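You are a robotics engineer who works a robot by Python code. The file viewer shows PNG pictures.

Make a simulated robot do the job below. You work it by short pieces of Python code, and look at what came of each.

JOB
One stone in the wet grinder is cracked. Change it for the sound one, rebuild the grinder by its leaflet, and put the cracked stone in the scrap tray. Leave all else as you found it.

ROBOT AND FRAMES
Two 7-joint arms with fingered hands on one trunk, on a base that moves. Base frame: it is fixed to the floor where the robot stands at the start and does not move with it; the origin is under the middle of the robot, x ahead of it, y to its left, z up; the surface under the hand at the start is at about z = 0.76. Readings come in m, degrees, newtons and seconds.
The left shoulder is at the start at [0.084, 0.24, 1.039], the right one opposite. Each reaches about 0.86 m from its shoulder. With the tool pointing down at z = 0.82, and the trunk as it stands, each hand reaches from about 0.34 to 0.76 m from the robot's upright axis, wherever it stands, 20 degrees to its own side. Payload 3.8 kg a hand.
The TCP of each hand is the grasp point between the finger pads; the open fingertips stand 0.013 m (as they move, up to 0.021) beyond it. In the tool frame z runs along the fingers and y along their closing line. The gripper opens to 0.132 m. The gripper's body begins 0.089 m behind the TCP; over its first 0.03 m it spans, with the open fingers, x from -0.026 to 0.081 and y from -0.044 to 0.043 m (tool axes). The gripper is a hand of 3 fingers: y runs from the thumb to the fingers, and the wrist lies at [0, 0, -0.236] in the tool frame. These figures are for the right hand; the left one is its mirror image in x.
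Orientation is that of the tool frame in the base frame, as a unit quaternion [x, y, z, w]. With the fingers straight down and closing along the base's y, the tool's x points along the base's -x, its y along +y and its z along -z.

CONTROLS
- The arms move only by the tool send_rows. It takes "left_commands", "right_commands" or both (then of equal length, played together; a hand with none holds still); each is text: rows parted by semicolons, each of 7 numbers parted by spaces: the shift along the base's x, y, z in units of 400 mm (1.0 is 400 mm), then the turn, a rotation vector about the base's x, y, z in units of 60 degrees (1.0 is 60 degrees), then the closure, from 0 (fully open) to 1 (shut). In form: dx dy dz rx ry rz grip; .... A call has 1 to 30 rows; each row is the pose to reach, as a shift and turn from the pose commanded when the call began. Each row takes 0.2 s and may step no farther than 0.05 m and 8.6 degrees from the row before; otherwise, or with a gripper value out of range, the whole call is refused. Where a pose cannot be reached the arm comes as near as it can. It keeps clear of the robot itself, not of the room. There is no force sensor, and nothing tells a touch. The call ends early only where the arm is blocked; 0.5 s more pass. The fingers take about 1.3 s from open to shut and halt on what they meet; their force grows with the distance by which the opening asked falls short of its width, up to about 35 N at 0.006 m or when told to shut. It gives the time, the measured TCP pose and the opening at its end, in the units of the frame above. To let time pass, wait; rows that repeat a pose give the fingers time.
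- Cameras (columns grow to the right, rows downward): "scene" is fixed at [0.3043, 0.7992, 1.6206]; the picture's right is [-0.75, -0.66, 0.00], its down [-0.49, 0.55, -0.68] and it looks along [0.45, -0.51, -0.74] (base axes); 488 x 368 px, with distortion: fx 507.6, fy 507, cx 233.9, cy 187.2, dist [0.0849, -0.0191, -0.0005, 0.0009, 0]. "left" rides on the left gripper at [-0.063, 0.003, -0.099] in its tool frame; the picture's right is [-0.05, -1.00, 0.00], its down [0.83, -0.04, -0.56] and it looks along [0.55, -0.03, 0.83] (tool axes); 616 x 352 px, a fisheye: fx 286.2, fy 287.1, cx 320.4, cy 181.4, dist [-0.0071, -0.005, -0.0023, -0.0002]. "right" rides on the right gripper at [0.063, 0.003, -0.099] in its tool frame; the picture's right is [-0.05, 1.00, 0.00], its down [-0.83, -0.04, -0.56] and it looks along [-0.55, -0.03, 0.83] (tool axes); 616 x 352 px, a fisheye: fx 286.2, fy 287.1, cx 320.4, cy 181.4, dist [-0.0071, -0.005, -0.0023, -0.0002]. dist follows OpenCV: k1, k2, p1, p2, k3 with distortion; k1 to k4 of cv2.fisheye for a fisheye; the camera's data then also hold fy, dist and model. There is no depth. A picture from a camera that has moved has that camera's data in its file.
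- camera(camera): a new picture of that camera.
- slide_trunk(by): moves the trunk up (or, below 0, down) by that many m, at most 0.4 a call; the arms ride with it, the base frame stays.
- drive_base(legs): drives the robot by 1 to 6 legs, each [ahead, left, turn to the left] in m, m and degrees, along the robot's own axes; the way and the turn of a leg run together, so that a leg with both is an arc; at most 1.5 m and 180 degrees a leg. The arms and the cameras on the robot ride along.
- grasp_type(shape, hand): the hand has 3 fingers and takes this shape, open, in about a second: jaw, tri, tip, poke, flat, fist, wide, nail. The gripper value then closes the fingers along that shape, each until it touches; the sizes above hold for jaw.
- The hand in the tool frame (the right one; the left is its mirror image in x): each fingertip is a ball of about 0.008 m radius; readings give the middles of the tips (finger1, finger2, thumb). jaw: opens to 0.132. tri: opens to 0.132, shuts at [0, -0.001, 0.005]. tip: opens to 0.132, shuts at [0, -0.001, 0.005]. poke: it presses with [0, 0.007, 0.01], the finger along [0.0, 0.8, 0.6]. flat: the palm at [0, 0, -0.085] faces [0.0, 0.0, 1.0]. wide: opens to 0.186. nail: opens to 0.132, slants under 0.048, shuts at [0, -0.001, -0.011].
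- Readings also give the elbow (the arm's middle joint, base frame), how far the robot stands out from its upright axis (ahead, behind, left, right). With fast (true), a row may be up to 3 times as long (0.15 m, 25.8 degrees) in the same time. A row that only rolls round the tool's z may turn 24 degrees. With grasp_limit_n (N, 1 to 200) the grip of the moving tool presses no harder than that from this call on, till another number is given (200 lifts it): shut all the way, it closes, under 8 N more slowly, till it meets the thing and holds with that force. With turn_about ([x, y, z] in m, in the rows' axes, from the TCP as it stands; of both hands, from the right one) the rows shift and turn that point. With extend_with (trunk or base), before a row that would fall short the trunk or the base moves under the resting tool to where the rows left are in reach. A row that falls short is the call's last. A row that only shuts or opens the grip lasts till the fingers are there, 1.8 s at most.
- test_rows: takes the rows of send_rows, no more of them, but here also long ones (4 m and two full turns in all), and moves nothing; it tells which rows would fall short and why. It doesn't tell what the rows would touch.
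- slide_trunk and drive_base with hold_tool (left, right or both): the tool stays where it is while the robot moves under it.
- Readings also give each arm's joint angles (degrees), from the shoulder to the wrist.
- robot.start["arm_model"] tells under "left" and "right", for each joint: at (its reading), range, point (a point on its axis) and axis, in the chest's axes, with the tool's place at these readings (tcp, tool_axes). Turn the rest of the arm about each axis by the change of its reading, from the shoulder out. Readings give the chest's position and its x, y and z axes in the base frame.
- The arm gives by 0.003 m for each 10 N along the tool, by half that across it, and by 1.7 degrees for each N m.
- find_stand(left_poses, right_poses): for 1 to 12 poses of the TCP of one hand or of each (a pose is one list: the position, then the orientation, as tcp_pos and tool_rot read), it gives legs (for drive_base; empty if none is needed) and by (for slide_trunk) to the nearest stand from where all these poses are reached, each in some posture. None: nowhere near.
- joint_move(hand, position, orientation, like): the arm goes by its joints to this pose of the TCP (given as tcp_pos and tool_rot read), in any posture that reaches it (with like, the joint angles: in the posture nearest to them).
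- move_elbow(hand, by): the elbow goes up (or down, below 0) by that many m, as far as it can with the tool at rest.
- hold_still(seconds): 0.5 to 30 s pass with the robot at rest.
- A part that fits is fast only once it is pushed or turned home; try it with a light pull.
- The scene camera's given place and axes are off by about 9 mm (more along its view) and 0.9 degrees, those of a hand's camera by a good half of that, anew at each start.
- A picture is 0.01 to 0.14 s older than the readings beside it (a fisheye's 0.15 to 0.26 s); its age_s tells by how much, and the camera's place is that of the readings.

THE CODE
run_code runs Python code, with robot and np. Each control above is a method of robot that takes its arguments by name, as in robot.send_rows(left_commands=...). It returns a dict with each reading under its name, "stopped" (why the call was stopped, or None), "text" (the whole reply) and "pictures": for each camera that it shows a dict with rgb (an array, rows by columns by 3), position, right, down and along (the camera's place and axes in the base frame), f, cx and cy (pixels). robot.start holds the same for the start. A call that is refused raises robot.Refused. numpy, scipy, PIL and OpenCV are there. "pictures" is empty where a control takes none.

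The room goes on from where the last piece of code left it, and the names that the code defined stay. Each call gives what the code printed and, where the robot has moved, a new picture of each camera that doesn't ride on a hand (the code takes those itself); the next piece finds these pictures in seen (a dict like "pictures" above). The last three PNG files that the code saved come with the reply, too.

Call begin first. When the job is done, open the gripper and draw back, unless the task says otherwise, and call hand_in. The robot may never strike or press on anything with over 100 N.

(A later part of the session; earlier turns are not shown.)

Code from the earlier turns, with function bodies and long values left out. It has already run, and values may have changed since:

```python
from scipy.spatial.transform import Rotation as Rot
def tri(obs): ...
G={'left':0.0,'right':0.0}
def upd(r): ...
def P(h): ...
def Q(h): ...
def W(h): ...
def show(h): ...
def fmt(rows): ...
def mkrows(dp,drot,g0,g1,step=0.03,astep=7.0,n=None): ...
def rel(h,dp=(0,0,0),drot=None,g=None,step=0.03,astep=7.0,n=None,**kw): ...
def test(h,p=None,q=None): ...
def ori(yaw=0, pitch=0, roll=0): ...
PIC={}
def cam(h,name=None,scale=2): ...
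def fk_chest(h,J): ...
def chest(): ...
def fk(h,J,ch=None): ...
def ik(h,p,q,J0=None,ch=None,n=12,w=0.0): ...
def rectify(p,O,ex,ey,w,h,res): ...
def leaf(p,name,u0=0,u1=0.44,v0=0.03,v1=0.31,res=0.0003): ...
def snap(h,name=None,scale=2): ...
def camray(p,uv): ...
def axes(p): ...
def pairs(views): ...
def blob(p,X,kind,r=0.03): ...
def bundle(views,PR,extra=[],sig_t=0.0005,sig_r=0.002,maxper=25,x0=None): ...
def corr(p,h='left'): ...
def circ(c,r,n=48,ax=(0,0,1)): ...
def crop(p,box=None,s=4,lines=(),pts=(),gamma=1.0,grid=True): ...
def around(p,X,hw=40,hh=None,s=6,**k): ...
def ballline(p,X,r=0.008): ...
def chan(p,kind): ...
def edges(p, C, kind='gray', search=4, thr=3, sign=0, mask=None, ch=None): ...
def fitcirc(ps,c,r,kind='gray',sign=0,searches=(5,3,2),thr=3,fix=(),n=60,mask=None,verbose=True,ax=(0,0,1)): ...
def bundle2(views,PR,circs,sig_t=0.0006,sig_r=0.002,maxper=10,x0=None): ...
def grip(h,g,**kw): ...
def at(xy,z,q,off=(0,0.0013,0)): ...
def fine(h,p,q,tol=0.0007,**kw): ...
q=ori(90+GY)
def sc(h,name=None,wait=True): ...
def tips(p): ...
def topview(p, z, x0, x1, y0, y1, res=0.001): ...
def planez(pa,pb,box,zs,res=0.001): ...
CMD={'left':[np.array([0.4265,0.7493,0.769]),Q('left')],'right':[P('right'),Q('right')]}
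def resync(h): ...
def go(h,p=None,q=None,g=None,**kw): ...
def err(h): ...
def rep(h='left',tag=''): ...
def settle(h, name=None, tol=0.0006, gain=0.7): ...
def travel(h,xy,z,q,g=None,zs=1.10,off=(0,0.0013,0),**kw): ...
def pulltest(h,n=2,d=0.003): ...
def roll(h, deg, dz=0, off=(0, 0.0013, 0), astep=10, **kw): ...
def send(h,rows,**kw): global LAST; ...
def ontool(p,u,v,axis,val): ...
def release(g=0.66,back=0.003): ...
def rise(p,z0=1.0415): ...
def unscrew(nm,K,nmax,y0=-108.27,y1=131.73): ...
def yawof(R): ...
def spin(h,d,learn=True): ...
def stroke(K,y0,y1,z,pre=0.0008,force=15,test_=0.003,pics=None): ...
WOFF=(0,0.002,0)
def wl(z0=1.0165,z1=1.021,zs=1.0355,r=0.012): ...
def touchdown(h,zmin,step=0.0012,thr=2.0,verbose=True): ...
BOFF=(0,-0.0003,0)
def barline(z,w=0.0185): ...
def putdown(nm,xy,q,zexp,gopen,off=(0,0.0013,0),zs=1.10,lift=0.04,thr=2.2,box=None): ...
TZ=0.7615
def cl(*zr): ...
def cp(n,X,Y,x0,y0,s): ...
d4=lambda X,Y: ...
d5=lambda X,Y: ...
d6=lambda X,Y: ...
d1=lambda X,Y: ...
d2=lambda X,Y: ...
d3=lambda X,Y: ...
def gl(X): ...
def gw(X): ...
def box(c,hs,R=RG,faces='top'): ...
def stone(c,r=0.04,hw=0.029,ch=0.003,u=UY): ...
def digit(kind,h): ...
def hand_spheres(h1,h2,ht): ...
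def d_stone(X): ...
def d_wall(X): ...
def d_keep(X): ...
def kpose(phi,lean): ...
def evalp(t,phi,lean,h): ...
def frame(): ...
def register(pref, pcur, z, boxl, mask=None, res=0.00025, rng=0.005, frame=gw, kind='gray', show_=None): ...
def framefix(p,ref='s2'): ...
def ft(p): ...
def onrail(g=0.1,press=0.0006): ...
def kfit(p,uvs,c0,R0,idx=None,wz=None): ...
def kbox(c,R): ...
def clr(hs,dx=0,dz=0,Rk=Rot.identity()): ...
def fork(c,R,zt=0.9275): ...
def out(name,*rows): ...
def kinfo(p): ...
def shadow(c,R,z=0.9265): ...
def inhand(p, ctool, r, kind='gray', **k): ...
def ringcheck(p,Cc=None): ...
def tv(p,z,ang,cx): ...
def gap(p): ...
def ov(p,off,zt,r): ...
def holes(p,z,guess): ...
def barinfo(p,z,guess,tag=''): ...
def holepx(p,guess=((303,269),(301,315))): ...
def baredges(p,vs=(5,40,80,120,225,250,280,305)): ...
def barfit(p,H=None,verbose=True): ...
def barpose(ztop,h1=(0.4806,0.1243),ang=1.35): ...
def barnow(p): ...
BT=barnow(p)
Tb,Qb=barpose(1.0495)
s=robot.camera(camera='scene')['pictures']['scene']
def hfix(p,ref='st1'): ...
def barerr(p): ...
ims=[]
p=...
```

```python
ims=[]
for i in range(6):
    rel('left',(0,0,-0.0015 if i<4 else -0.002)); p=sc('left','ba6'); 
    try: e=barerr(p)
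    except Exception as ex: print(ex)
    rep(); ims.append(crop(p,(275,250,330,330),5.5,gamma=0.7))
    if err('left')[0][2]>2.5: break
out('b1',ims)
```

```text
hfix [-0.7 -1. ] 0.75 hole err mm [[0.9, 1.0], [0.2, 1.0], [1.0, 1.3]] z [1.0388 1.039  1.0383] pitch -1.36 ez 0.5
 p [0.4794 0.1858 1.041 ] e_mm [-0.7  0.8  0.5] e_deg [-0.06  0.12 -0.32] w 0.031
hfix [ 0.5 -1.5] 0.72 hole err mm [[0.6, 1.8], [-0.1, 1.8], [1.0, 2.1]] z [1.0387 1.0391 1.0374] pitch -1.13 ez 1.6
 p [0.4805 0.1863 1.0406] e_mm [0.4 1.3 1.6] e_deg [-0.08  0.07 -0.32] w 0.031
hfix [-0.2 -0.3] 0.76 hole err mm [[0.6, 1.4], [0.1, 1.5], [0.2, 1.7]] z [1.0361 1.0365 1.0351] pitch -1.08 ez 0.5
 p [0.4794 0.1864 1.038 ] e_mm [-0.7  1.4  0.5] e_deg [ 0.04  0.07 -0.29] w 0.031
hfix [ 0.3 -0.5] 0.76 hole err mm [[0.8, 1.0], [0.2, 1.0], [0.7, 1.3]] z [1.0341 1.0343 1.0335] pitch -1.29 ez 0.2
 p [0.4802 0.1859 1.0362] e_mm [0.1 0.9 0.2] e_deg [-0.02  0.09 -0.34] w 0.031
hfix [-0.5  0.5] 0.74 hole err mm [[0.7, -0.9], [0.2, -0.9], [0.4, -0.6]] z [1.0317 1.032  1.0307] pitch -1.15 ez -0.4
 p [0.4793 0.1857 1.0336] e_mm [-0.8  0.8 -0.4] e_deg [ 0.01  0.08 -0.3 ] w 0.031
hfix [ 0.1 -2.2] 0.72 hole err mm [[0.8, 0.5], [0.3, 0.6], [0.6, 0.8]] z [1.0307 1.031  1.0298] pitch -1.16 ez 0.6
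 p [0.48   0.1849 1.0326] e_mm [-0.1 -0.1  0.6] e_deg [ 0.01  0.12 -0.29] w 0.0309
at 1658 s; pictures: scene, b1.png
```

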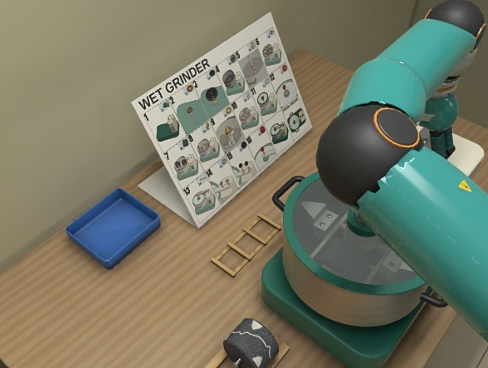

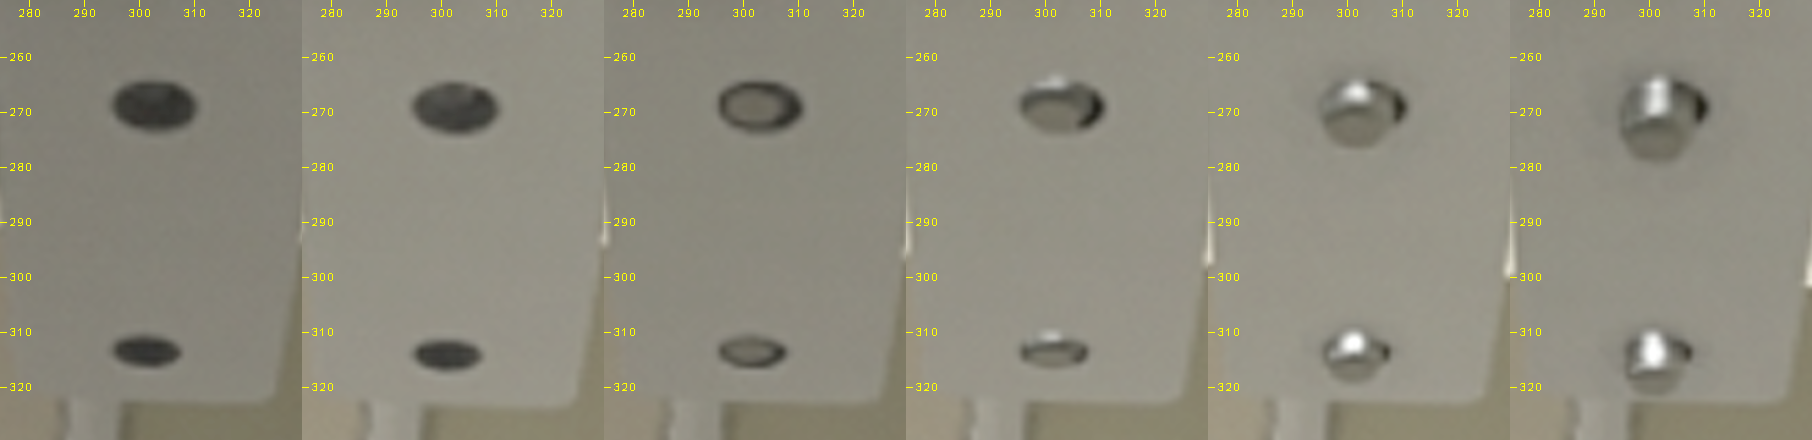

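```python
rel('left',(-0.0003,0,-0.005),step=0.0025); p=sc('left'); rep()
rel('left',(0,0,-0.005),step=0.0025); p=sc('left'); rep()
e=touchdown('left',1.011,step=0.001,thr=2.5); p=sc('left','ba7'); rep()
rel('left',(0,0,0.0018)); grip('left',0.55); p=sc('left','ba8'); rep()
rel('left',(0,0,0.04),step=0.012); go('left',at((0.4785,0.1847),1.06,q,BOFF),q); p2=settle('left','ba9')
go('left',at((0.477,0.275),1.075,q),q); p3=settle('left','ba10')
out('b1',[crop(p,(260,240,350,345),5,gamma=0.7),crop(PIC['bar1'],(260,240,350,345),5,gamma=0.7),crop(p2,(260,200,350,305),5,gamma=0.7),crop(PIC['bar0'],(260,200,350,305),5,gamma=0.7)],crop(p3,(200,40,420,352),3,gamma=0.7))
```

```text
p [0.4807 0.1854 1.0278] e_mm [0.9 0.4 0.8] e_deg [-0.    0.06 -0.33] w 0.0306
 p [0.4793 0.1858 1.0219] e_mm [-0.5  0.8 -0.1] e_deg [ 0.02  0.2  -0.29] w 0.0306
touch [(1.0212, 0.2), (1.0202, 0.2), (1.0188, -0.1), (1.0181, 0.1), (1.0179, 1.0), (1.0178, 1.8), (1.0182, 3.2)]
 p [0.4793 0.1854 1.0181] e_mm [-0.5  0.4  3.2] e_deg [-0.11 -0.   -0.19] w 0.031
 p [0.4799 0.1858 1.0169] e_mm [0.1 0.8 0.1] e_deg [-0.05  0.12 -0.22] w 0.0593
at 1675 s; pictures: scene, b1.png
```

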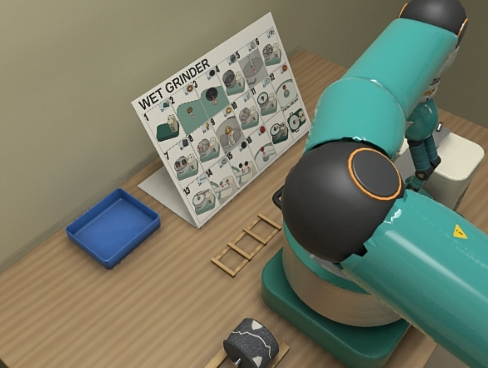

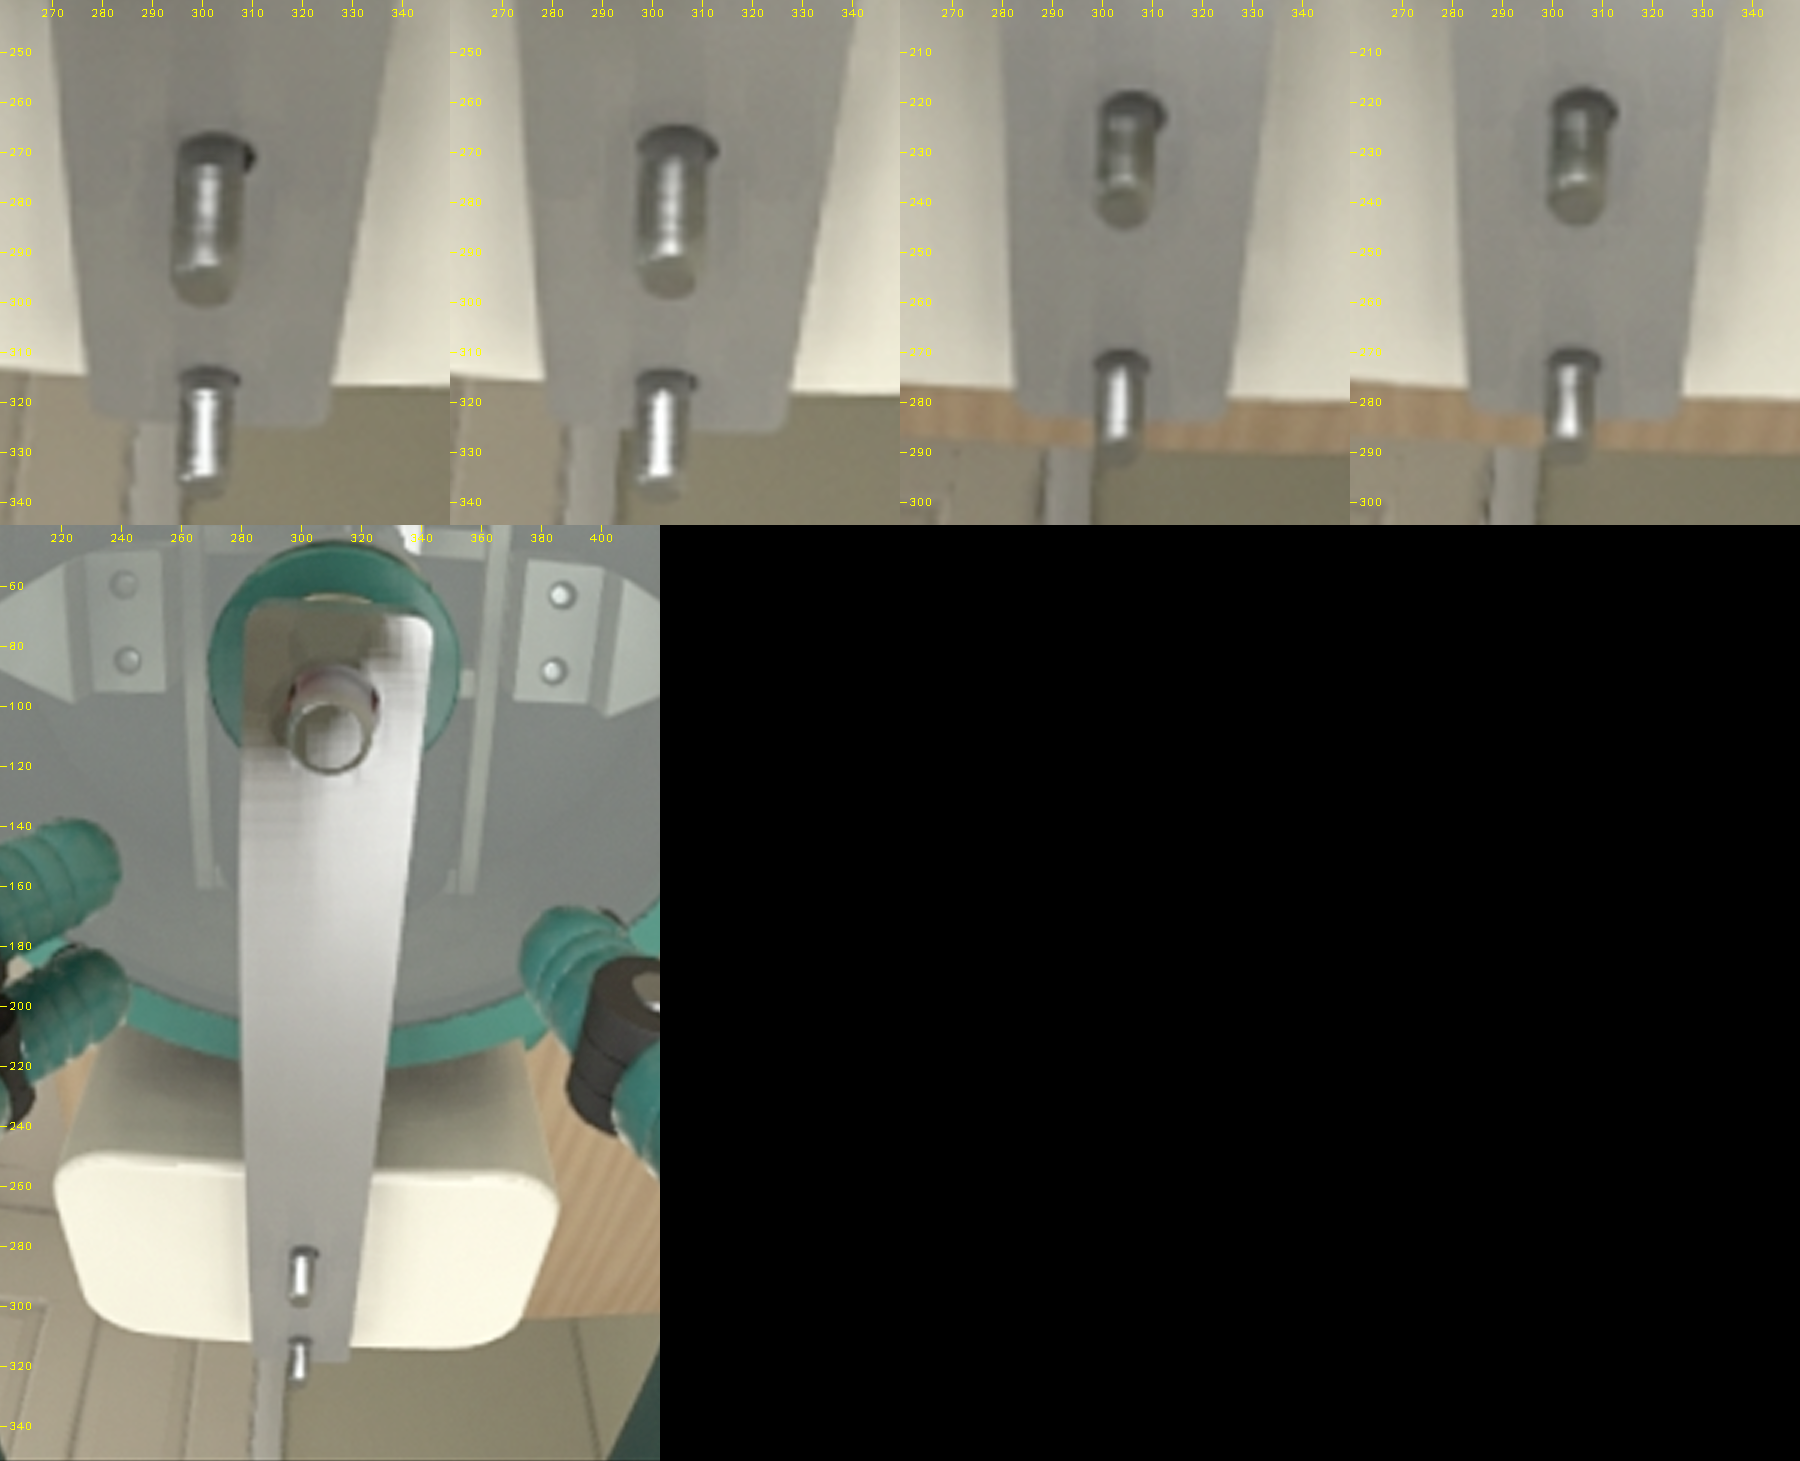

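```python
rel('left',(0,0,0.01))
r=upd(robot.grasp_type(shape='nail',hand='left')); G['left']=0
W1=(0.407,0.605); W2=(0.407,0.561)
travel('left',W2,0.80,q,g=0.80,zs=1.085,off=WOFF); p=settle('left','wq0'); rep(); ft(p)
xs=[]
for w in(W1,W2):
    x,E=fitcirc([p],[*w,TZ+0.0045],0.012,fix=(2,),searches=(4,2,2)); x2,E=fitcirc([p],x[:3],0.005,fix=(2,),searches=(3,2)); xs+=[circ(x[:3],x[3]),circ(x2[:3],x2[3])]
for n in('w1h','w2h','w1_put0','w2_put0'): print(n,PIC[n]['tcp'].round(4),PIC[n]['ft'])
out('b1',[crop(p,(250,50,370,230),5,lines=xs)]+[crop(PIC[n],(250,120,370,230),4) for n in('w1h','w2h')],[crop(PIC[n],(250,120,370,230),4) for n in('w1_put0','w2_put0','w2_put1')])
```

```text
p [0.4096 0.5607 0.7997] e_mm [ 0.6 -0.4 -0.3] e_deg [-0.13  0.03  0.16] w 0.0257
[[-0.0119, 0.0213, -0.0114], [0.0118, 0.0211, -0.011], [-0.0006, -0.0223, -0.0114]]
circle [0.4086 0.6043 0.766  0.0112] n [61] med 0.29
circle [0.4086 0.6046 0.766  0.0051] n [50] med 0.1
circle [0.4087 0.5608 0.766  0.011 ] n [61] med 0.09
circle [0.4087 0.5607 0.766  0.005 ] n [61] med 0.1
w1h [0.4819 0.1252 1.0357] [[-0.012, 0.0124, -0.0108], [0.0115, 0.0147, -0.0112], [0.0002, -0.0183, -0.0119]]
w2h [0.4818 0.0696 1.0611] [[-0.0121, 0.013, -0.0115], [0.0119, 0.0158, -0.0111], [-0.0005, -0.0175, -0.0125]]
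w1_put0 [0.409  0.6053 0.7591] [[-0.0117, 0.0138, -0.0096], [0.012, 0.0149, -0.0101], [0.0004, -0.0167, -0.0121]]
w2_put0 [0.4085 0.5613 0.7596] [[-0.0123, 0.0141, -0.0106], [0.0115, 0.0148, -0.0102], [0.0003, -0.0162, -0.0119]]
at 1683 s; pictures: scene, b1.png
```

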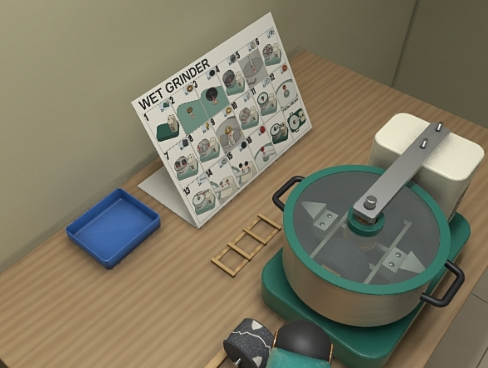

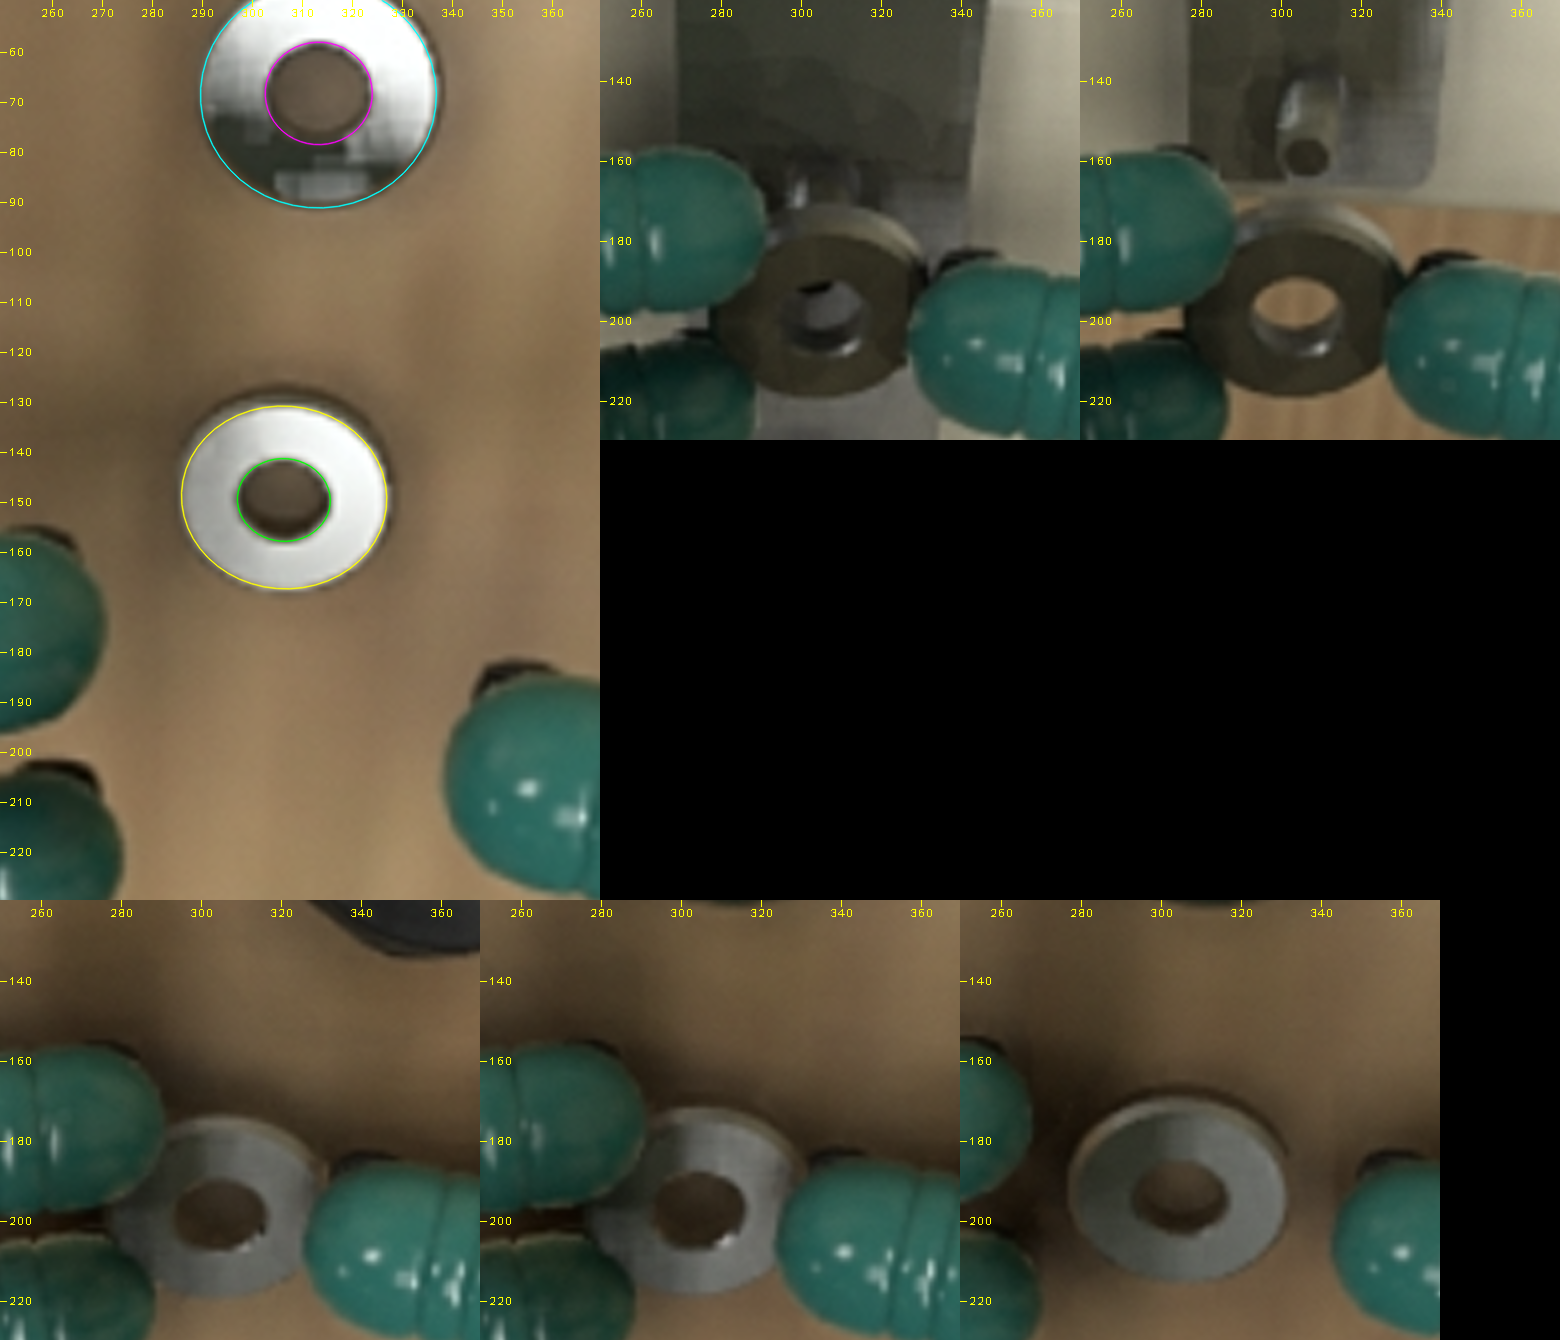

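```python
W1=(0.4086,0.6045); W2=(0.4087,0.5607); WO=np.array([0,0.0008,0])
def pickw(W_,nm):
    go('left',at(W_,0.769,q,WO),q,step=0.012); settle('left'); go('left',at(W_,0.7615,q,WO),q,step=0.004); p=settle('left'); rep()
    e=touchdown('left',0.752,step=0.001,thr=1.5); p=sc('left',nm+'0'); rep(); ft(p); a=crop(p,(250,150,370,240),4,gamma=0.7)
    grip('left',1.0,grasp_limit_n=5); p=sc('left',nm+'1'); rep(); ft(p); b=crop(p,(250,150,370,240),4,gamma=0.7)
    rel('left',(0,0,0.024),step=0.008); p=sc('left',nm+'2'); rep(); ft(p); c=crop(p,(250,150,370,240),4,gamma=0.7)
    out('b1',[a,b,c],crop(p,(265,165,345,230),11,gamma=0.6))
pickw(W2,'wb')
```

```text
p [0.4094 0.5607 0.7617] e_mm [-0.1 -0.1  0.2] e_deg [ 0.18  0.21 -0.07] w 0.0257
touch [(0.7602, -0.3), (0.7599, 0.4), (0.7579, -0.6), (0.7575, 0.0), (0.7575, 1.0), (0.757, 1.5)]
 p [0.4101 0.5612 0.7574] e_mm [0.6 0.5 1.9] e_deg [ 0.16  0.18 -0.05] w 0.0258
[[-0.0119, 0.0213, -0.0114], [0.0118, 0.0211, -0.011], [0.0003, -0.0224, -0.0116]]
 p [0.409  0.5606 0.7567] e_mm [-0.5 -0.2  1.2] e_deg [ 0.18  0.2  -0.03] w 0.0156
[[-0.0117, 0.0139, -0.0108], [0.0115, 0.0145, -0.0111], [-0.0002, -0.018, -0.0127]]
 p [0.4111 0.5609 0.779 ] e_mm [ 1.6  0.1 -0.5] e_deg [ 0.17  0.15 -0.07] w 0.0149
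[[-0.0117, 0.0139, -0.0108], [0.0121, 0.0136, -0.0106], [-0.0006, -0.0179, -0.0129]]
at 1698 s; pictures: scene, b1.png
```

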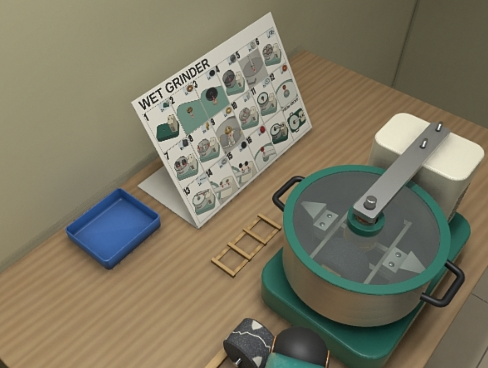

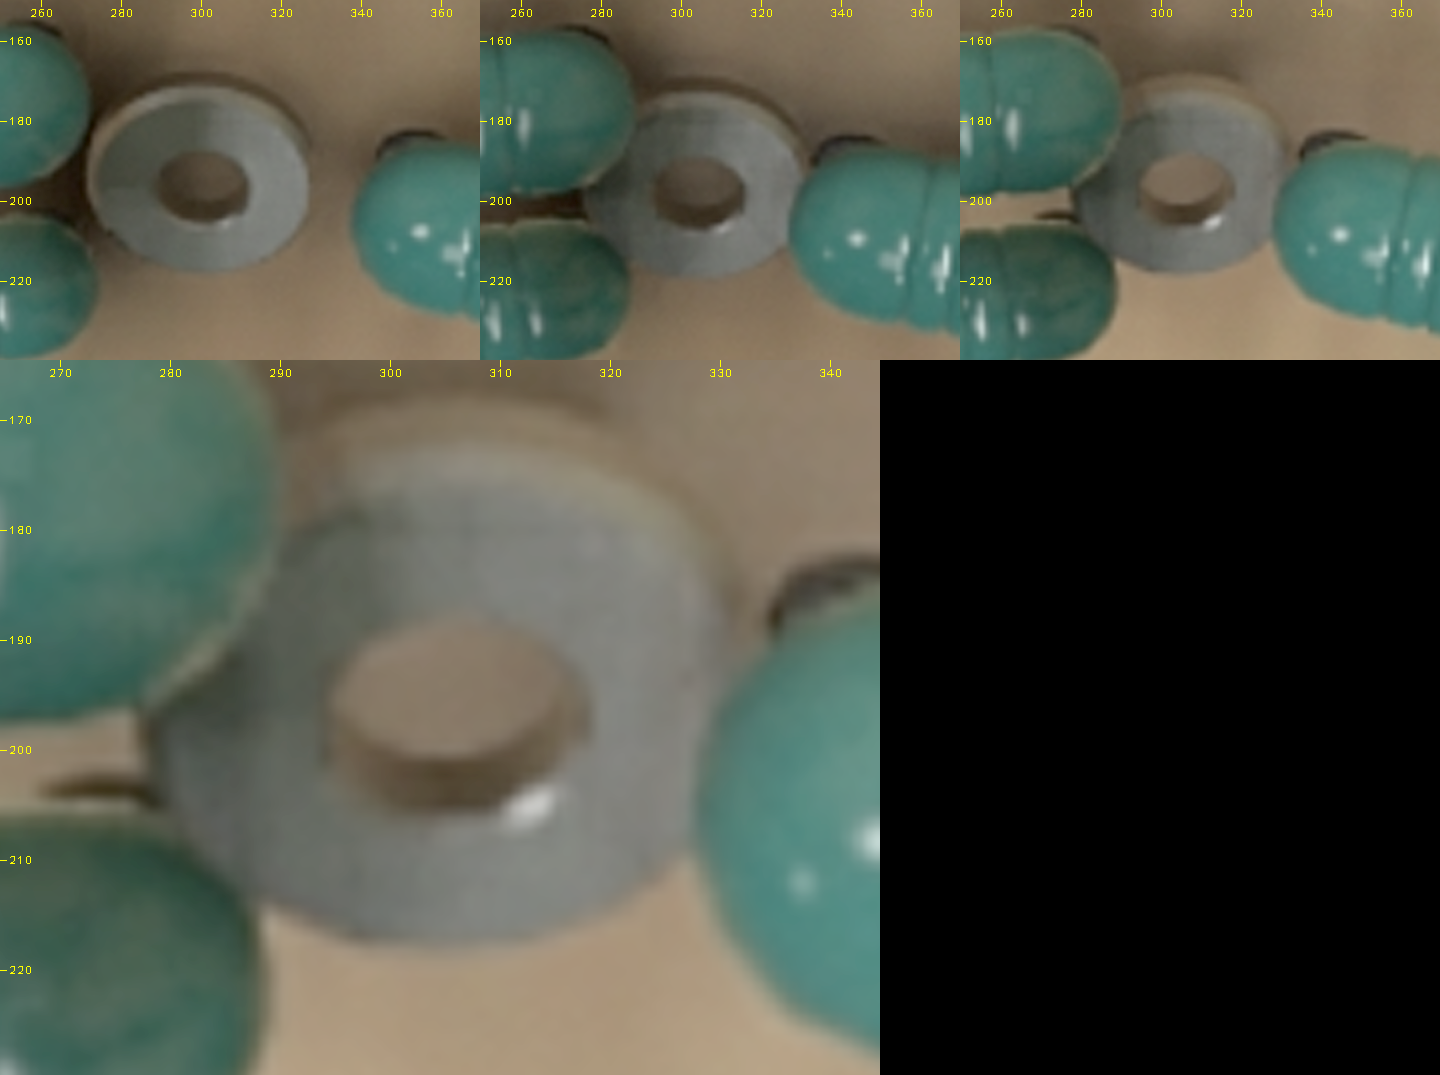

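```python
K1n=np.array([0.4805,0.1244]); K2n=np.array([0.4822,0.0695])
wc=ontool(PIC['wb2'],306.3,197,2,-0.0085); print(wc); WO2=np.array([wc[0],wc[1],0])
def overstud(K,off,nm,zh=1.0345):
    travel('left',K,1.06,q,zs=1.075,off=off,step=0.02); pa=settle('left',nm+'3'); rep(); ft(pa)
    go('left',at(K,zh+0.008,q,off),q,step=0.008); settle('left'); go('left',at(K,zh,q,off),q,step=0.004); p=settle('left',nm+'4',tol=0.0003); rep()
    c=p['tcp']+p['rot'].apply(off); print('held at',c[:2].round(4)); 
    out('b1',[crop(pa,(270,130,345,230),8,gamma=0.6,lines=[circ([*K,1.035],0.003),circ([*K,1.0165],0.004)]),crop(p,(270,130,345,230),8,gamma=0.6),crop(p,(270,130,345,230),8,gamma=0.6,lines=[circ([*K,1.035],0.003),circ([*c[:2],1.035],0.003),circ([*K,1.0165],0.004)])])
overstud(K2n,WO2,'wb')
```

```text
[-0.0003 -0.0005 -0.0085]
 p [0.4818 0.0693 1.0595] e_mm [ 0.1  0.  -0.5] e_deg [-0.07  0.06  0.12] w 0.0141
[[-0.0117, 0.0139, -0.0108], [0.0115, 0.015, -0.0109], [0.0001, -0.0167, -0.0121]]
 p [0.4823 0.0703 1.0341] e_mm [ 0.7  1.1 -0.4] e_deg [-0.08  0.03  0.13] w 0.0137
held at [0.4829 0.0706]
at 1714 s; pictures: scene, b1.png
```

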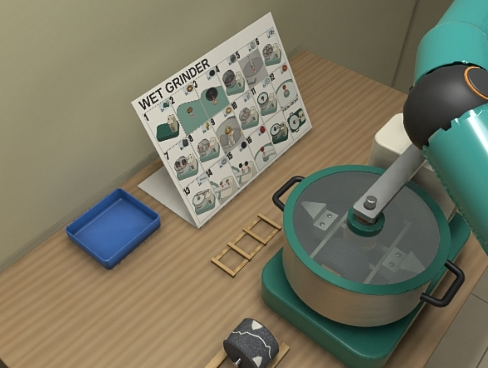

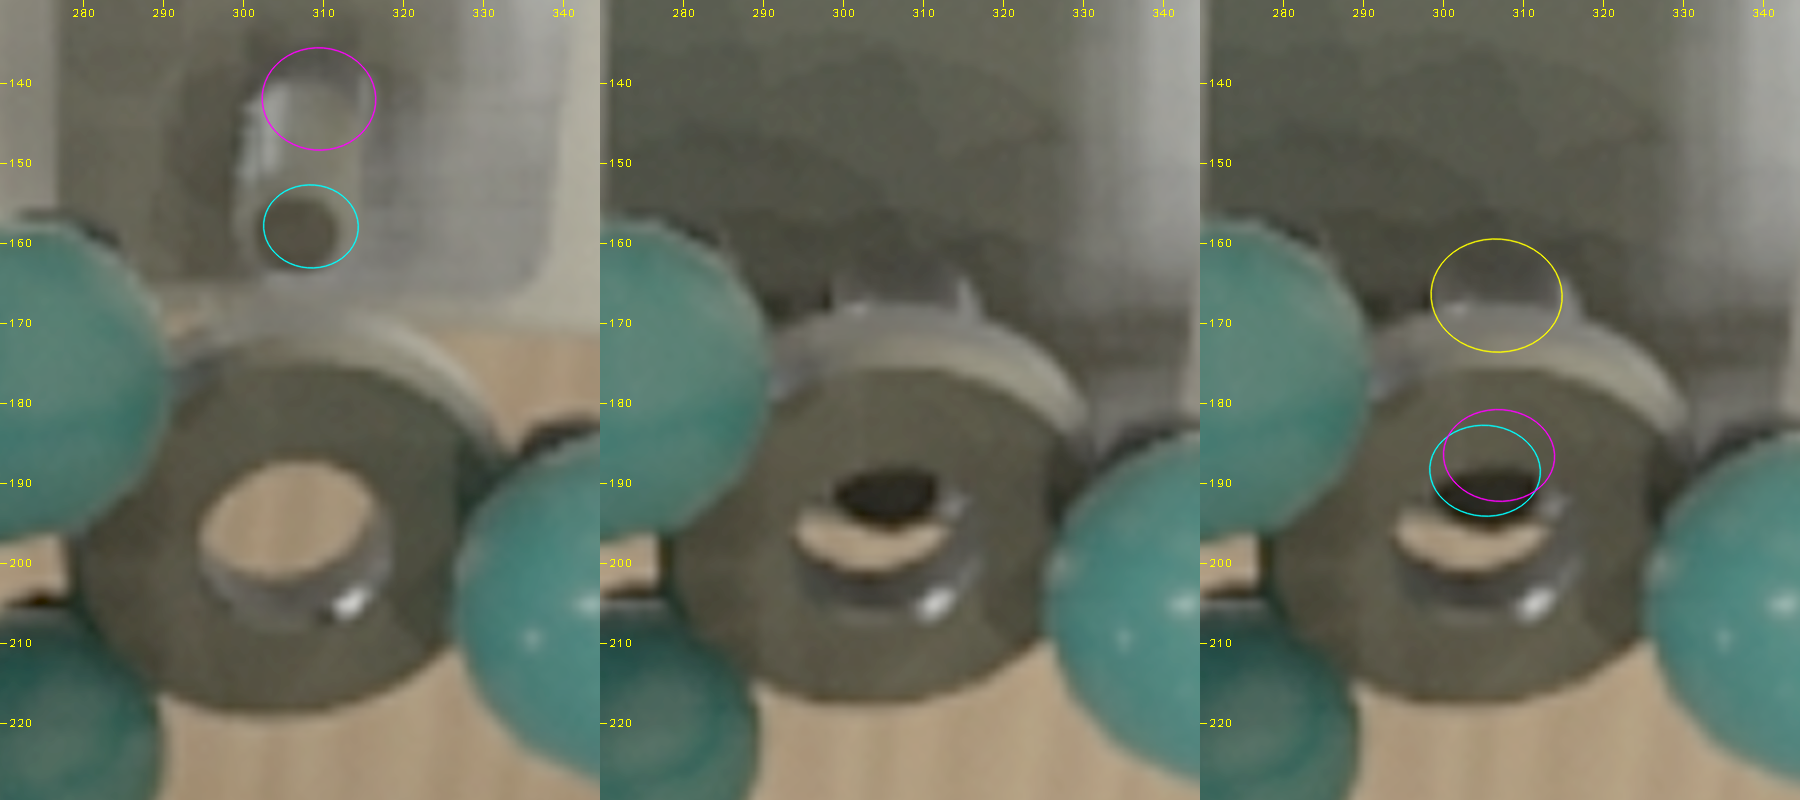

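```python
rel('left',(0.0005,-0.0014,-0.0005)); p=sc('left'); rep(); ims=[crop(p,(280,160,335,225),5.5,gamma=0.55)]
for i in range(5):
    rel('left',(0,0,-0.0014)); p=sc('left','wb5'); rep(); ims.append(crop(p,(280,160,335,225),5.5,gamma=0.55))
    if err('left')[0][2]>1.8: break
ft(p); out('b1',ims)
```

```text
p [0.4823 0.069  1.034 ] e_mm [0.1 1.2 0. ] e_deg [-0.04  0.07  0.12] w 0.0132
 p [0.4827 0.069  1.0325] e_mm [ 0.6  1.2 -0.1] e_deg [-0.04  0.06  0.14] w 0.0132
 p [0.4826 0.0688 1.0318] e_mm [0.5 0.9 0.6] e_deg [0.   0.   0.16] w 0.0132
 p [0.4826 0.069  1.0292] e_mm [ 0.4  1.1 -0.6] e_deg [0.   0.05 0.13] w 0.0132
 p [0.4823 0.0688 1.0292] e_mm [0.1 1.  0.8] e_deg [-0.03  0.05  0.16] w 0.0132
 p [0.482  0.0685 1.0276] e_mm [-0.1  0.6  0.6] e_deg [-0.05  0.04  0.12] w 0.0132
[[-0.0117, 0.0139, -0.0108], [0.0115, 0.015, -0.0109], [0.0001, -0.0167, -0.0121]]
at 1720 s; pictures: scene, b1.png
```

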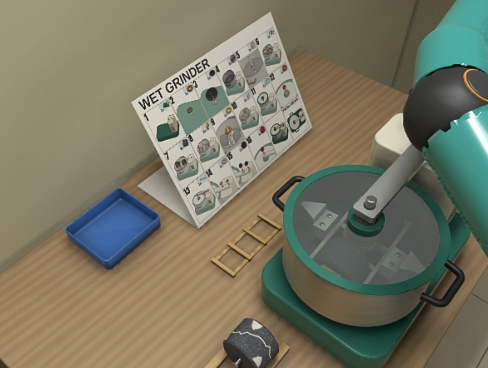

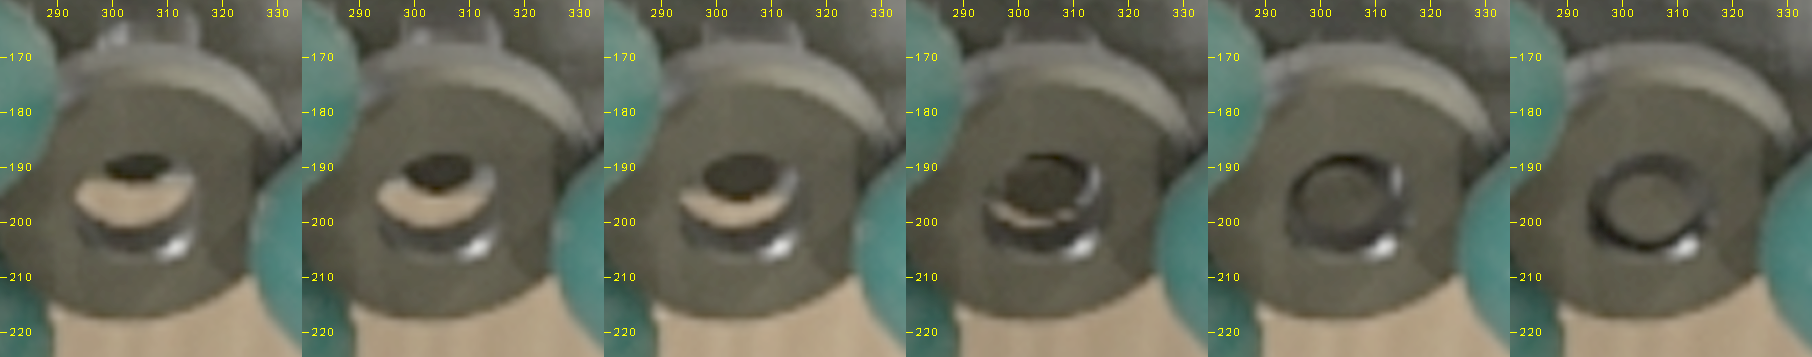

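```python
def dropw(nm):
    c=CMD['left'][0]; go('left',[c[0],c[1],1.020],step=0.002); p=sc('left'); rep(); a=crop(p,(265,155,345,235),5,gamma=0.55)
    go('left',[c[0],c[1],1.0155],step=0.002); p=sc('left'); rep()
    e=touchdown('left',1.009,step=0.0008,thr=1.5); rel('left',(0,0,0.001)); p=sc('left',nm+'6'); rep(); b=crop(p,(265,155,345,235),5,gamma=0.55)
    grip('left',0.80); p=sc('left',nm+'7'); c_=crop(p,(265,155,345,235),5,gamma=0.55)
    rel('left',(0,0,0.03),step=0.008); p=sc('left',nm+'8'); d=crop(p,(265,115,345,195),5,gamma=0.55)
    rel('left',(0,0,0.03)); out('b1',[a,b,c_,d])
dropw('wb')
```

```text
p [0.4819 0.0692 1.0195] e_mm [-0.3  1.4 -0.5] e_deg [-0.06  0.07  0.12] w 0.0132
 p [0.4818 0.0689 1.0162] e_mm [-0.4  1.1  0.7] e_deg [-0.01  0.02  0.1 ] w 0.0132
touch [(1.0163, 1.6), (1.0137, -0.2), (1.0129, -0.2), (1.0126, 0.3), (1.0126, 1.1), (1.0124, 1.7)]
 p [0.4809 0.0694 1.0125] e_mm [-1.2  1.6  0.8] e_deg [ 0.37  0.09 -0.35] w 0.0137
at 1734 s; pictures: scene, b1.png
```

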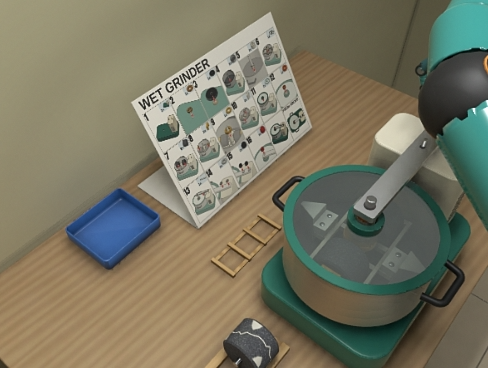

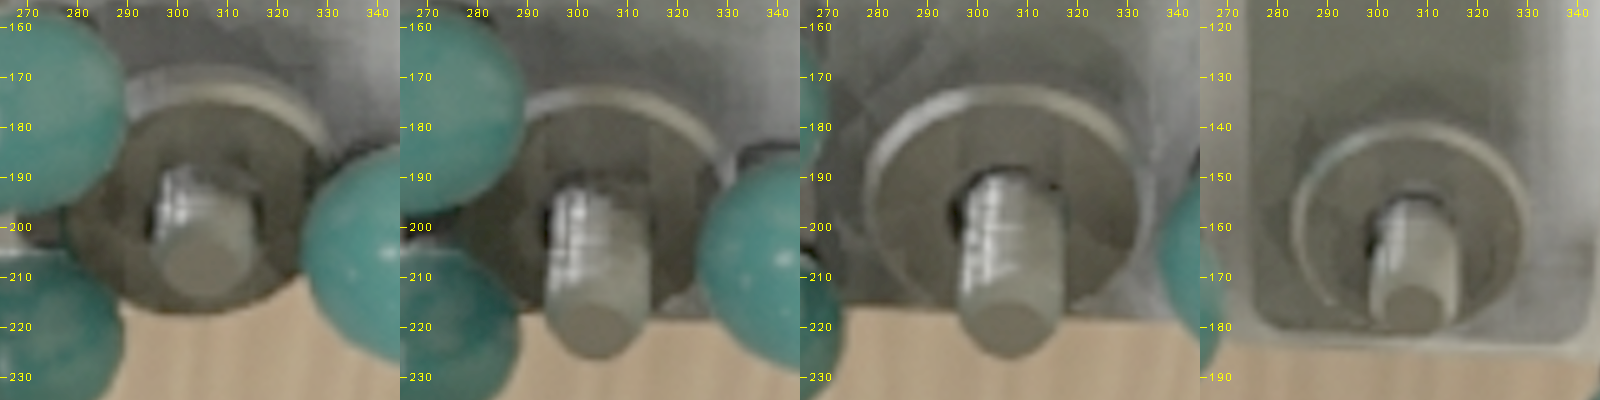

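```python
travel('left',W1,0.80,q,g=0.80,zs=1.075,off=WO); p=settle('left','wa_'); rep()
x,E=fitcirc([p],[*W1,TZ+0.0045],0.011,fix=(2,),searches=(4,2,2))
pickw(x[:2],'wa')
```

```text
p [0.4097 0.6045 0.7991] e_mm [ 0.3  0.  -0.9] e_deg [-0.04 -0.13  0.03] w 0.0271
circle [0.4089 0.6048 0.766  0.011 ] n [61] med 0.07
 p [0.4094 0.6039 0.762 ] e_mm [-0.4 -1.   0.5] e_deg [-0.06 -0.16  0.04] w 0.0271
touch [(0.761, 0.5), (0.7602, 0.7), (0.759, 0.5), (0.7578, 0.3), (0.7572, 0.7), (0.7573, 1.8)]
 p [0.4086 0.6046 0.7574] e_mm [-1.1 -0.3  1.9] e_deg [-0.02 -0.11  0.09] w 0.027
[[-0.0124, 0.0208, -0.0115], [0.0118, 0.0206, -0.0112], [-0.0002, -0.0221, -0.0118]]
 p [0.4087 0.6043 0.7572] e_mm [-1.  -0.5  1.7] e_deg [-0.03 -0.11  0.08] w 0.0162
[[-0.0122, 0.0148, -0.0113], [0.0122, 0.0142, -0.0111], [-0.0002, -0.017, -0.0136]]
 p [0.4097 0.6055 0.7787] e_mm [-0.1  0.7 -0.8] e_deg [-0.05 -0.13  0.08] w 0.0141
[[-0.0118, 0.0141, -0.0116], [0.0118, 0.0148, -0.0113], [-0.0004, -0.0173, -0.0117]]
at 1755 s; pictures: scene, b1.png
```

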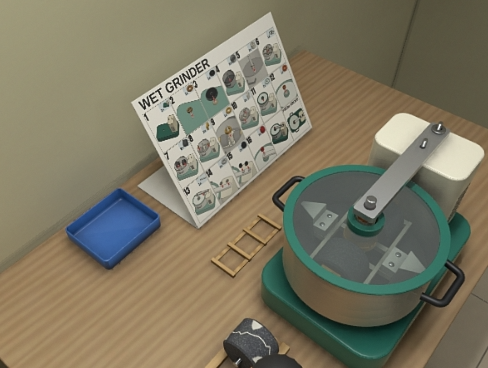

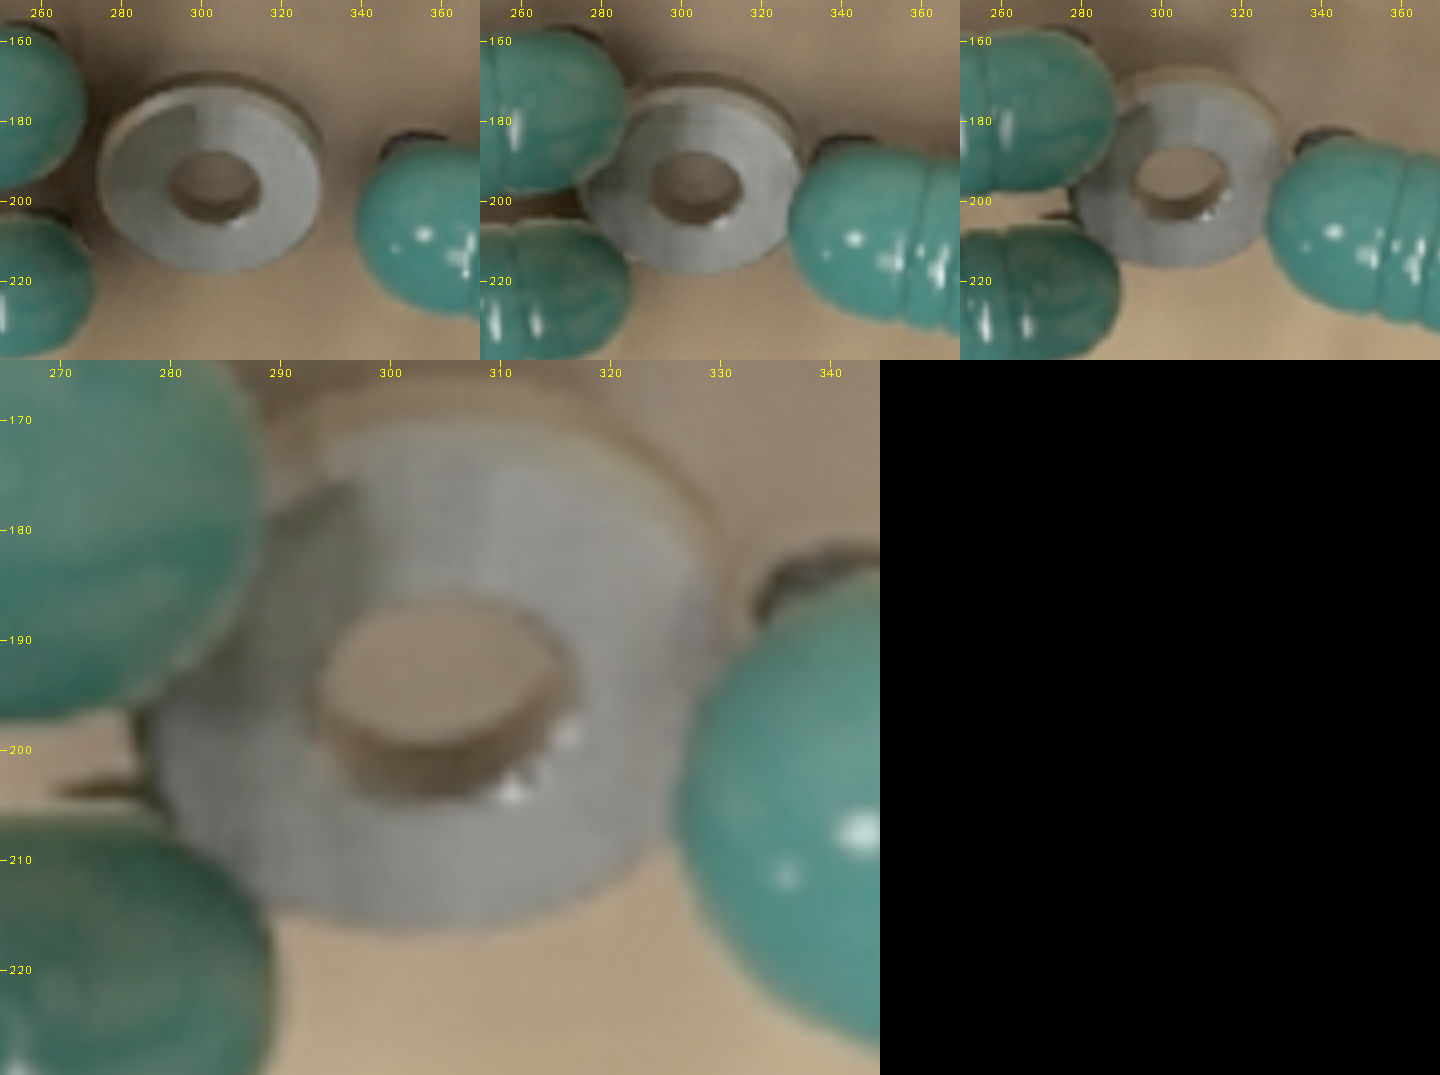

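```python
robot.hold_still(seconds=4); p=sc('left','wa2b'); ft(p)
rel('left',(0.004,0,-0.006)); rel('left',(-0.004,0,0.006)); p2=sc('left','wa2c'); ft(p2)
out('b1',[crop(PIC[n],(265,160,345,230),6,gamma=0.6) for n in('wa2','wa2b','wa2c','wb4')])
```

```text
[[-0.0121, 0.0145, -0.0109], [0.0118, 0.0148, -0.0113], [-0.0004, -0.0173, -0.0117]]
[[-0.0121, 0.0145, -0.0109], [0.0118, 0.0148, -0.0113], [-0.0004, -0.0173, -0.0117]]
at 1761 s; pictures: scene, b1.png
```

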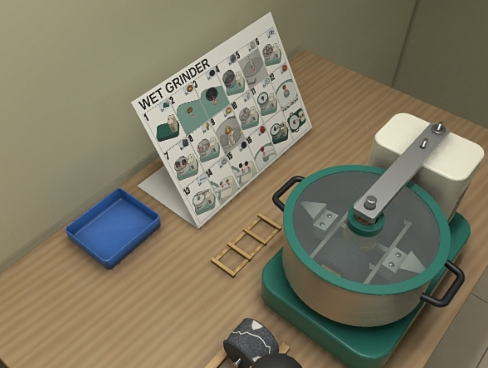

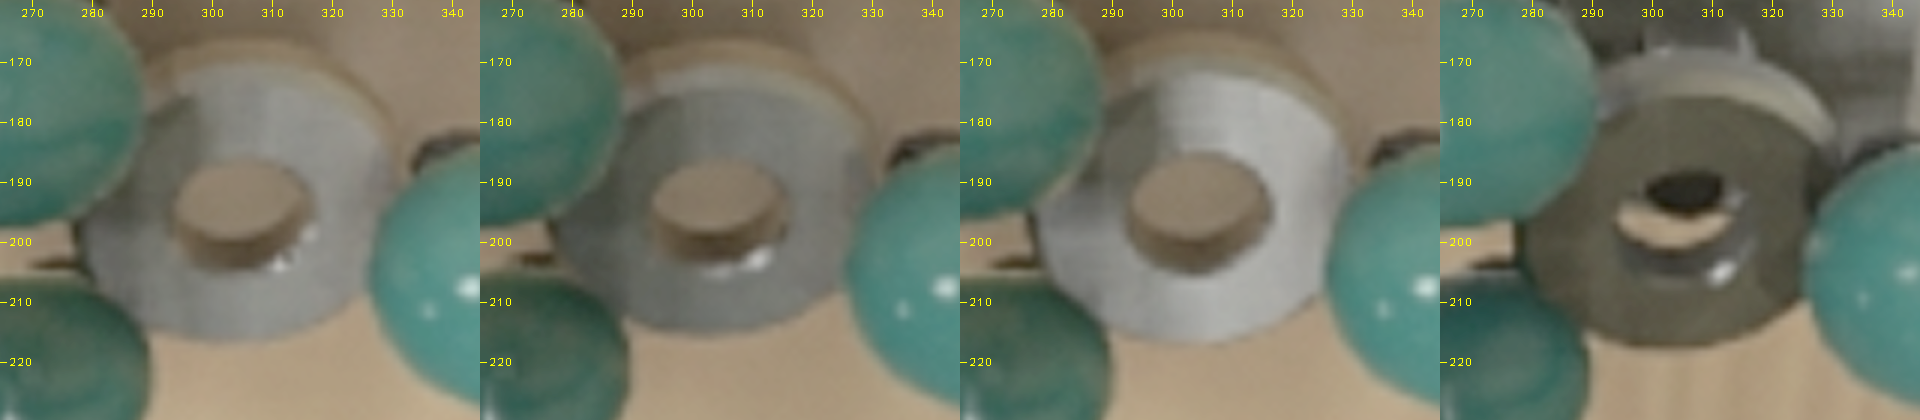

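```python
WO3=np.array([-0.0008,0.0003,0])
overstud(K1n,WO3,'wa',zh=1.036)
```

```text
p [0.4809 0.1233 1.0607] e_mm [ 0.1 -0.3  0.7] e_deg [-0.04 -0.12  0.06] w 0.0126
[[-0.0122, 0.0138, -0.0105], [0.0124, 0.0139, -0.0102], [-0.0004, -0.0173, -0.0117]]
 p [0.4813 0.1237 1.0347] e_mm [ 0.5  0.1 -1.3] e_deg [ 0.01 -0.11  0.05] w 0.0126
held at [0.481  0.1245]
at 1775 s; pictures: scene, b1.png
```

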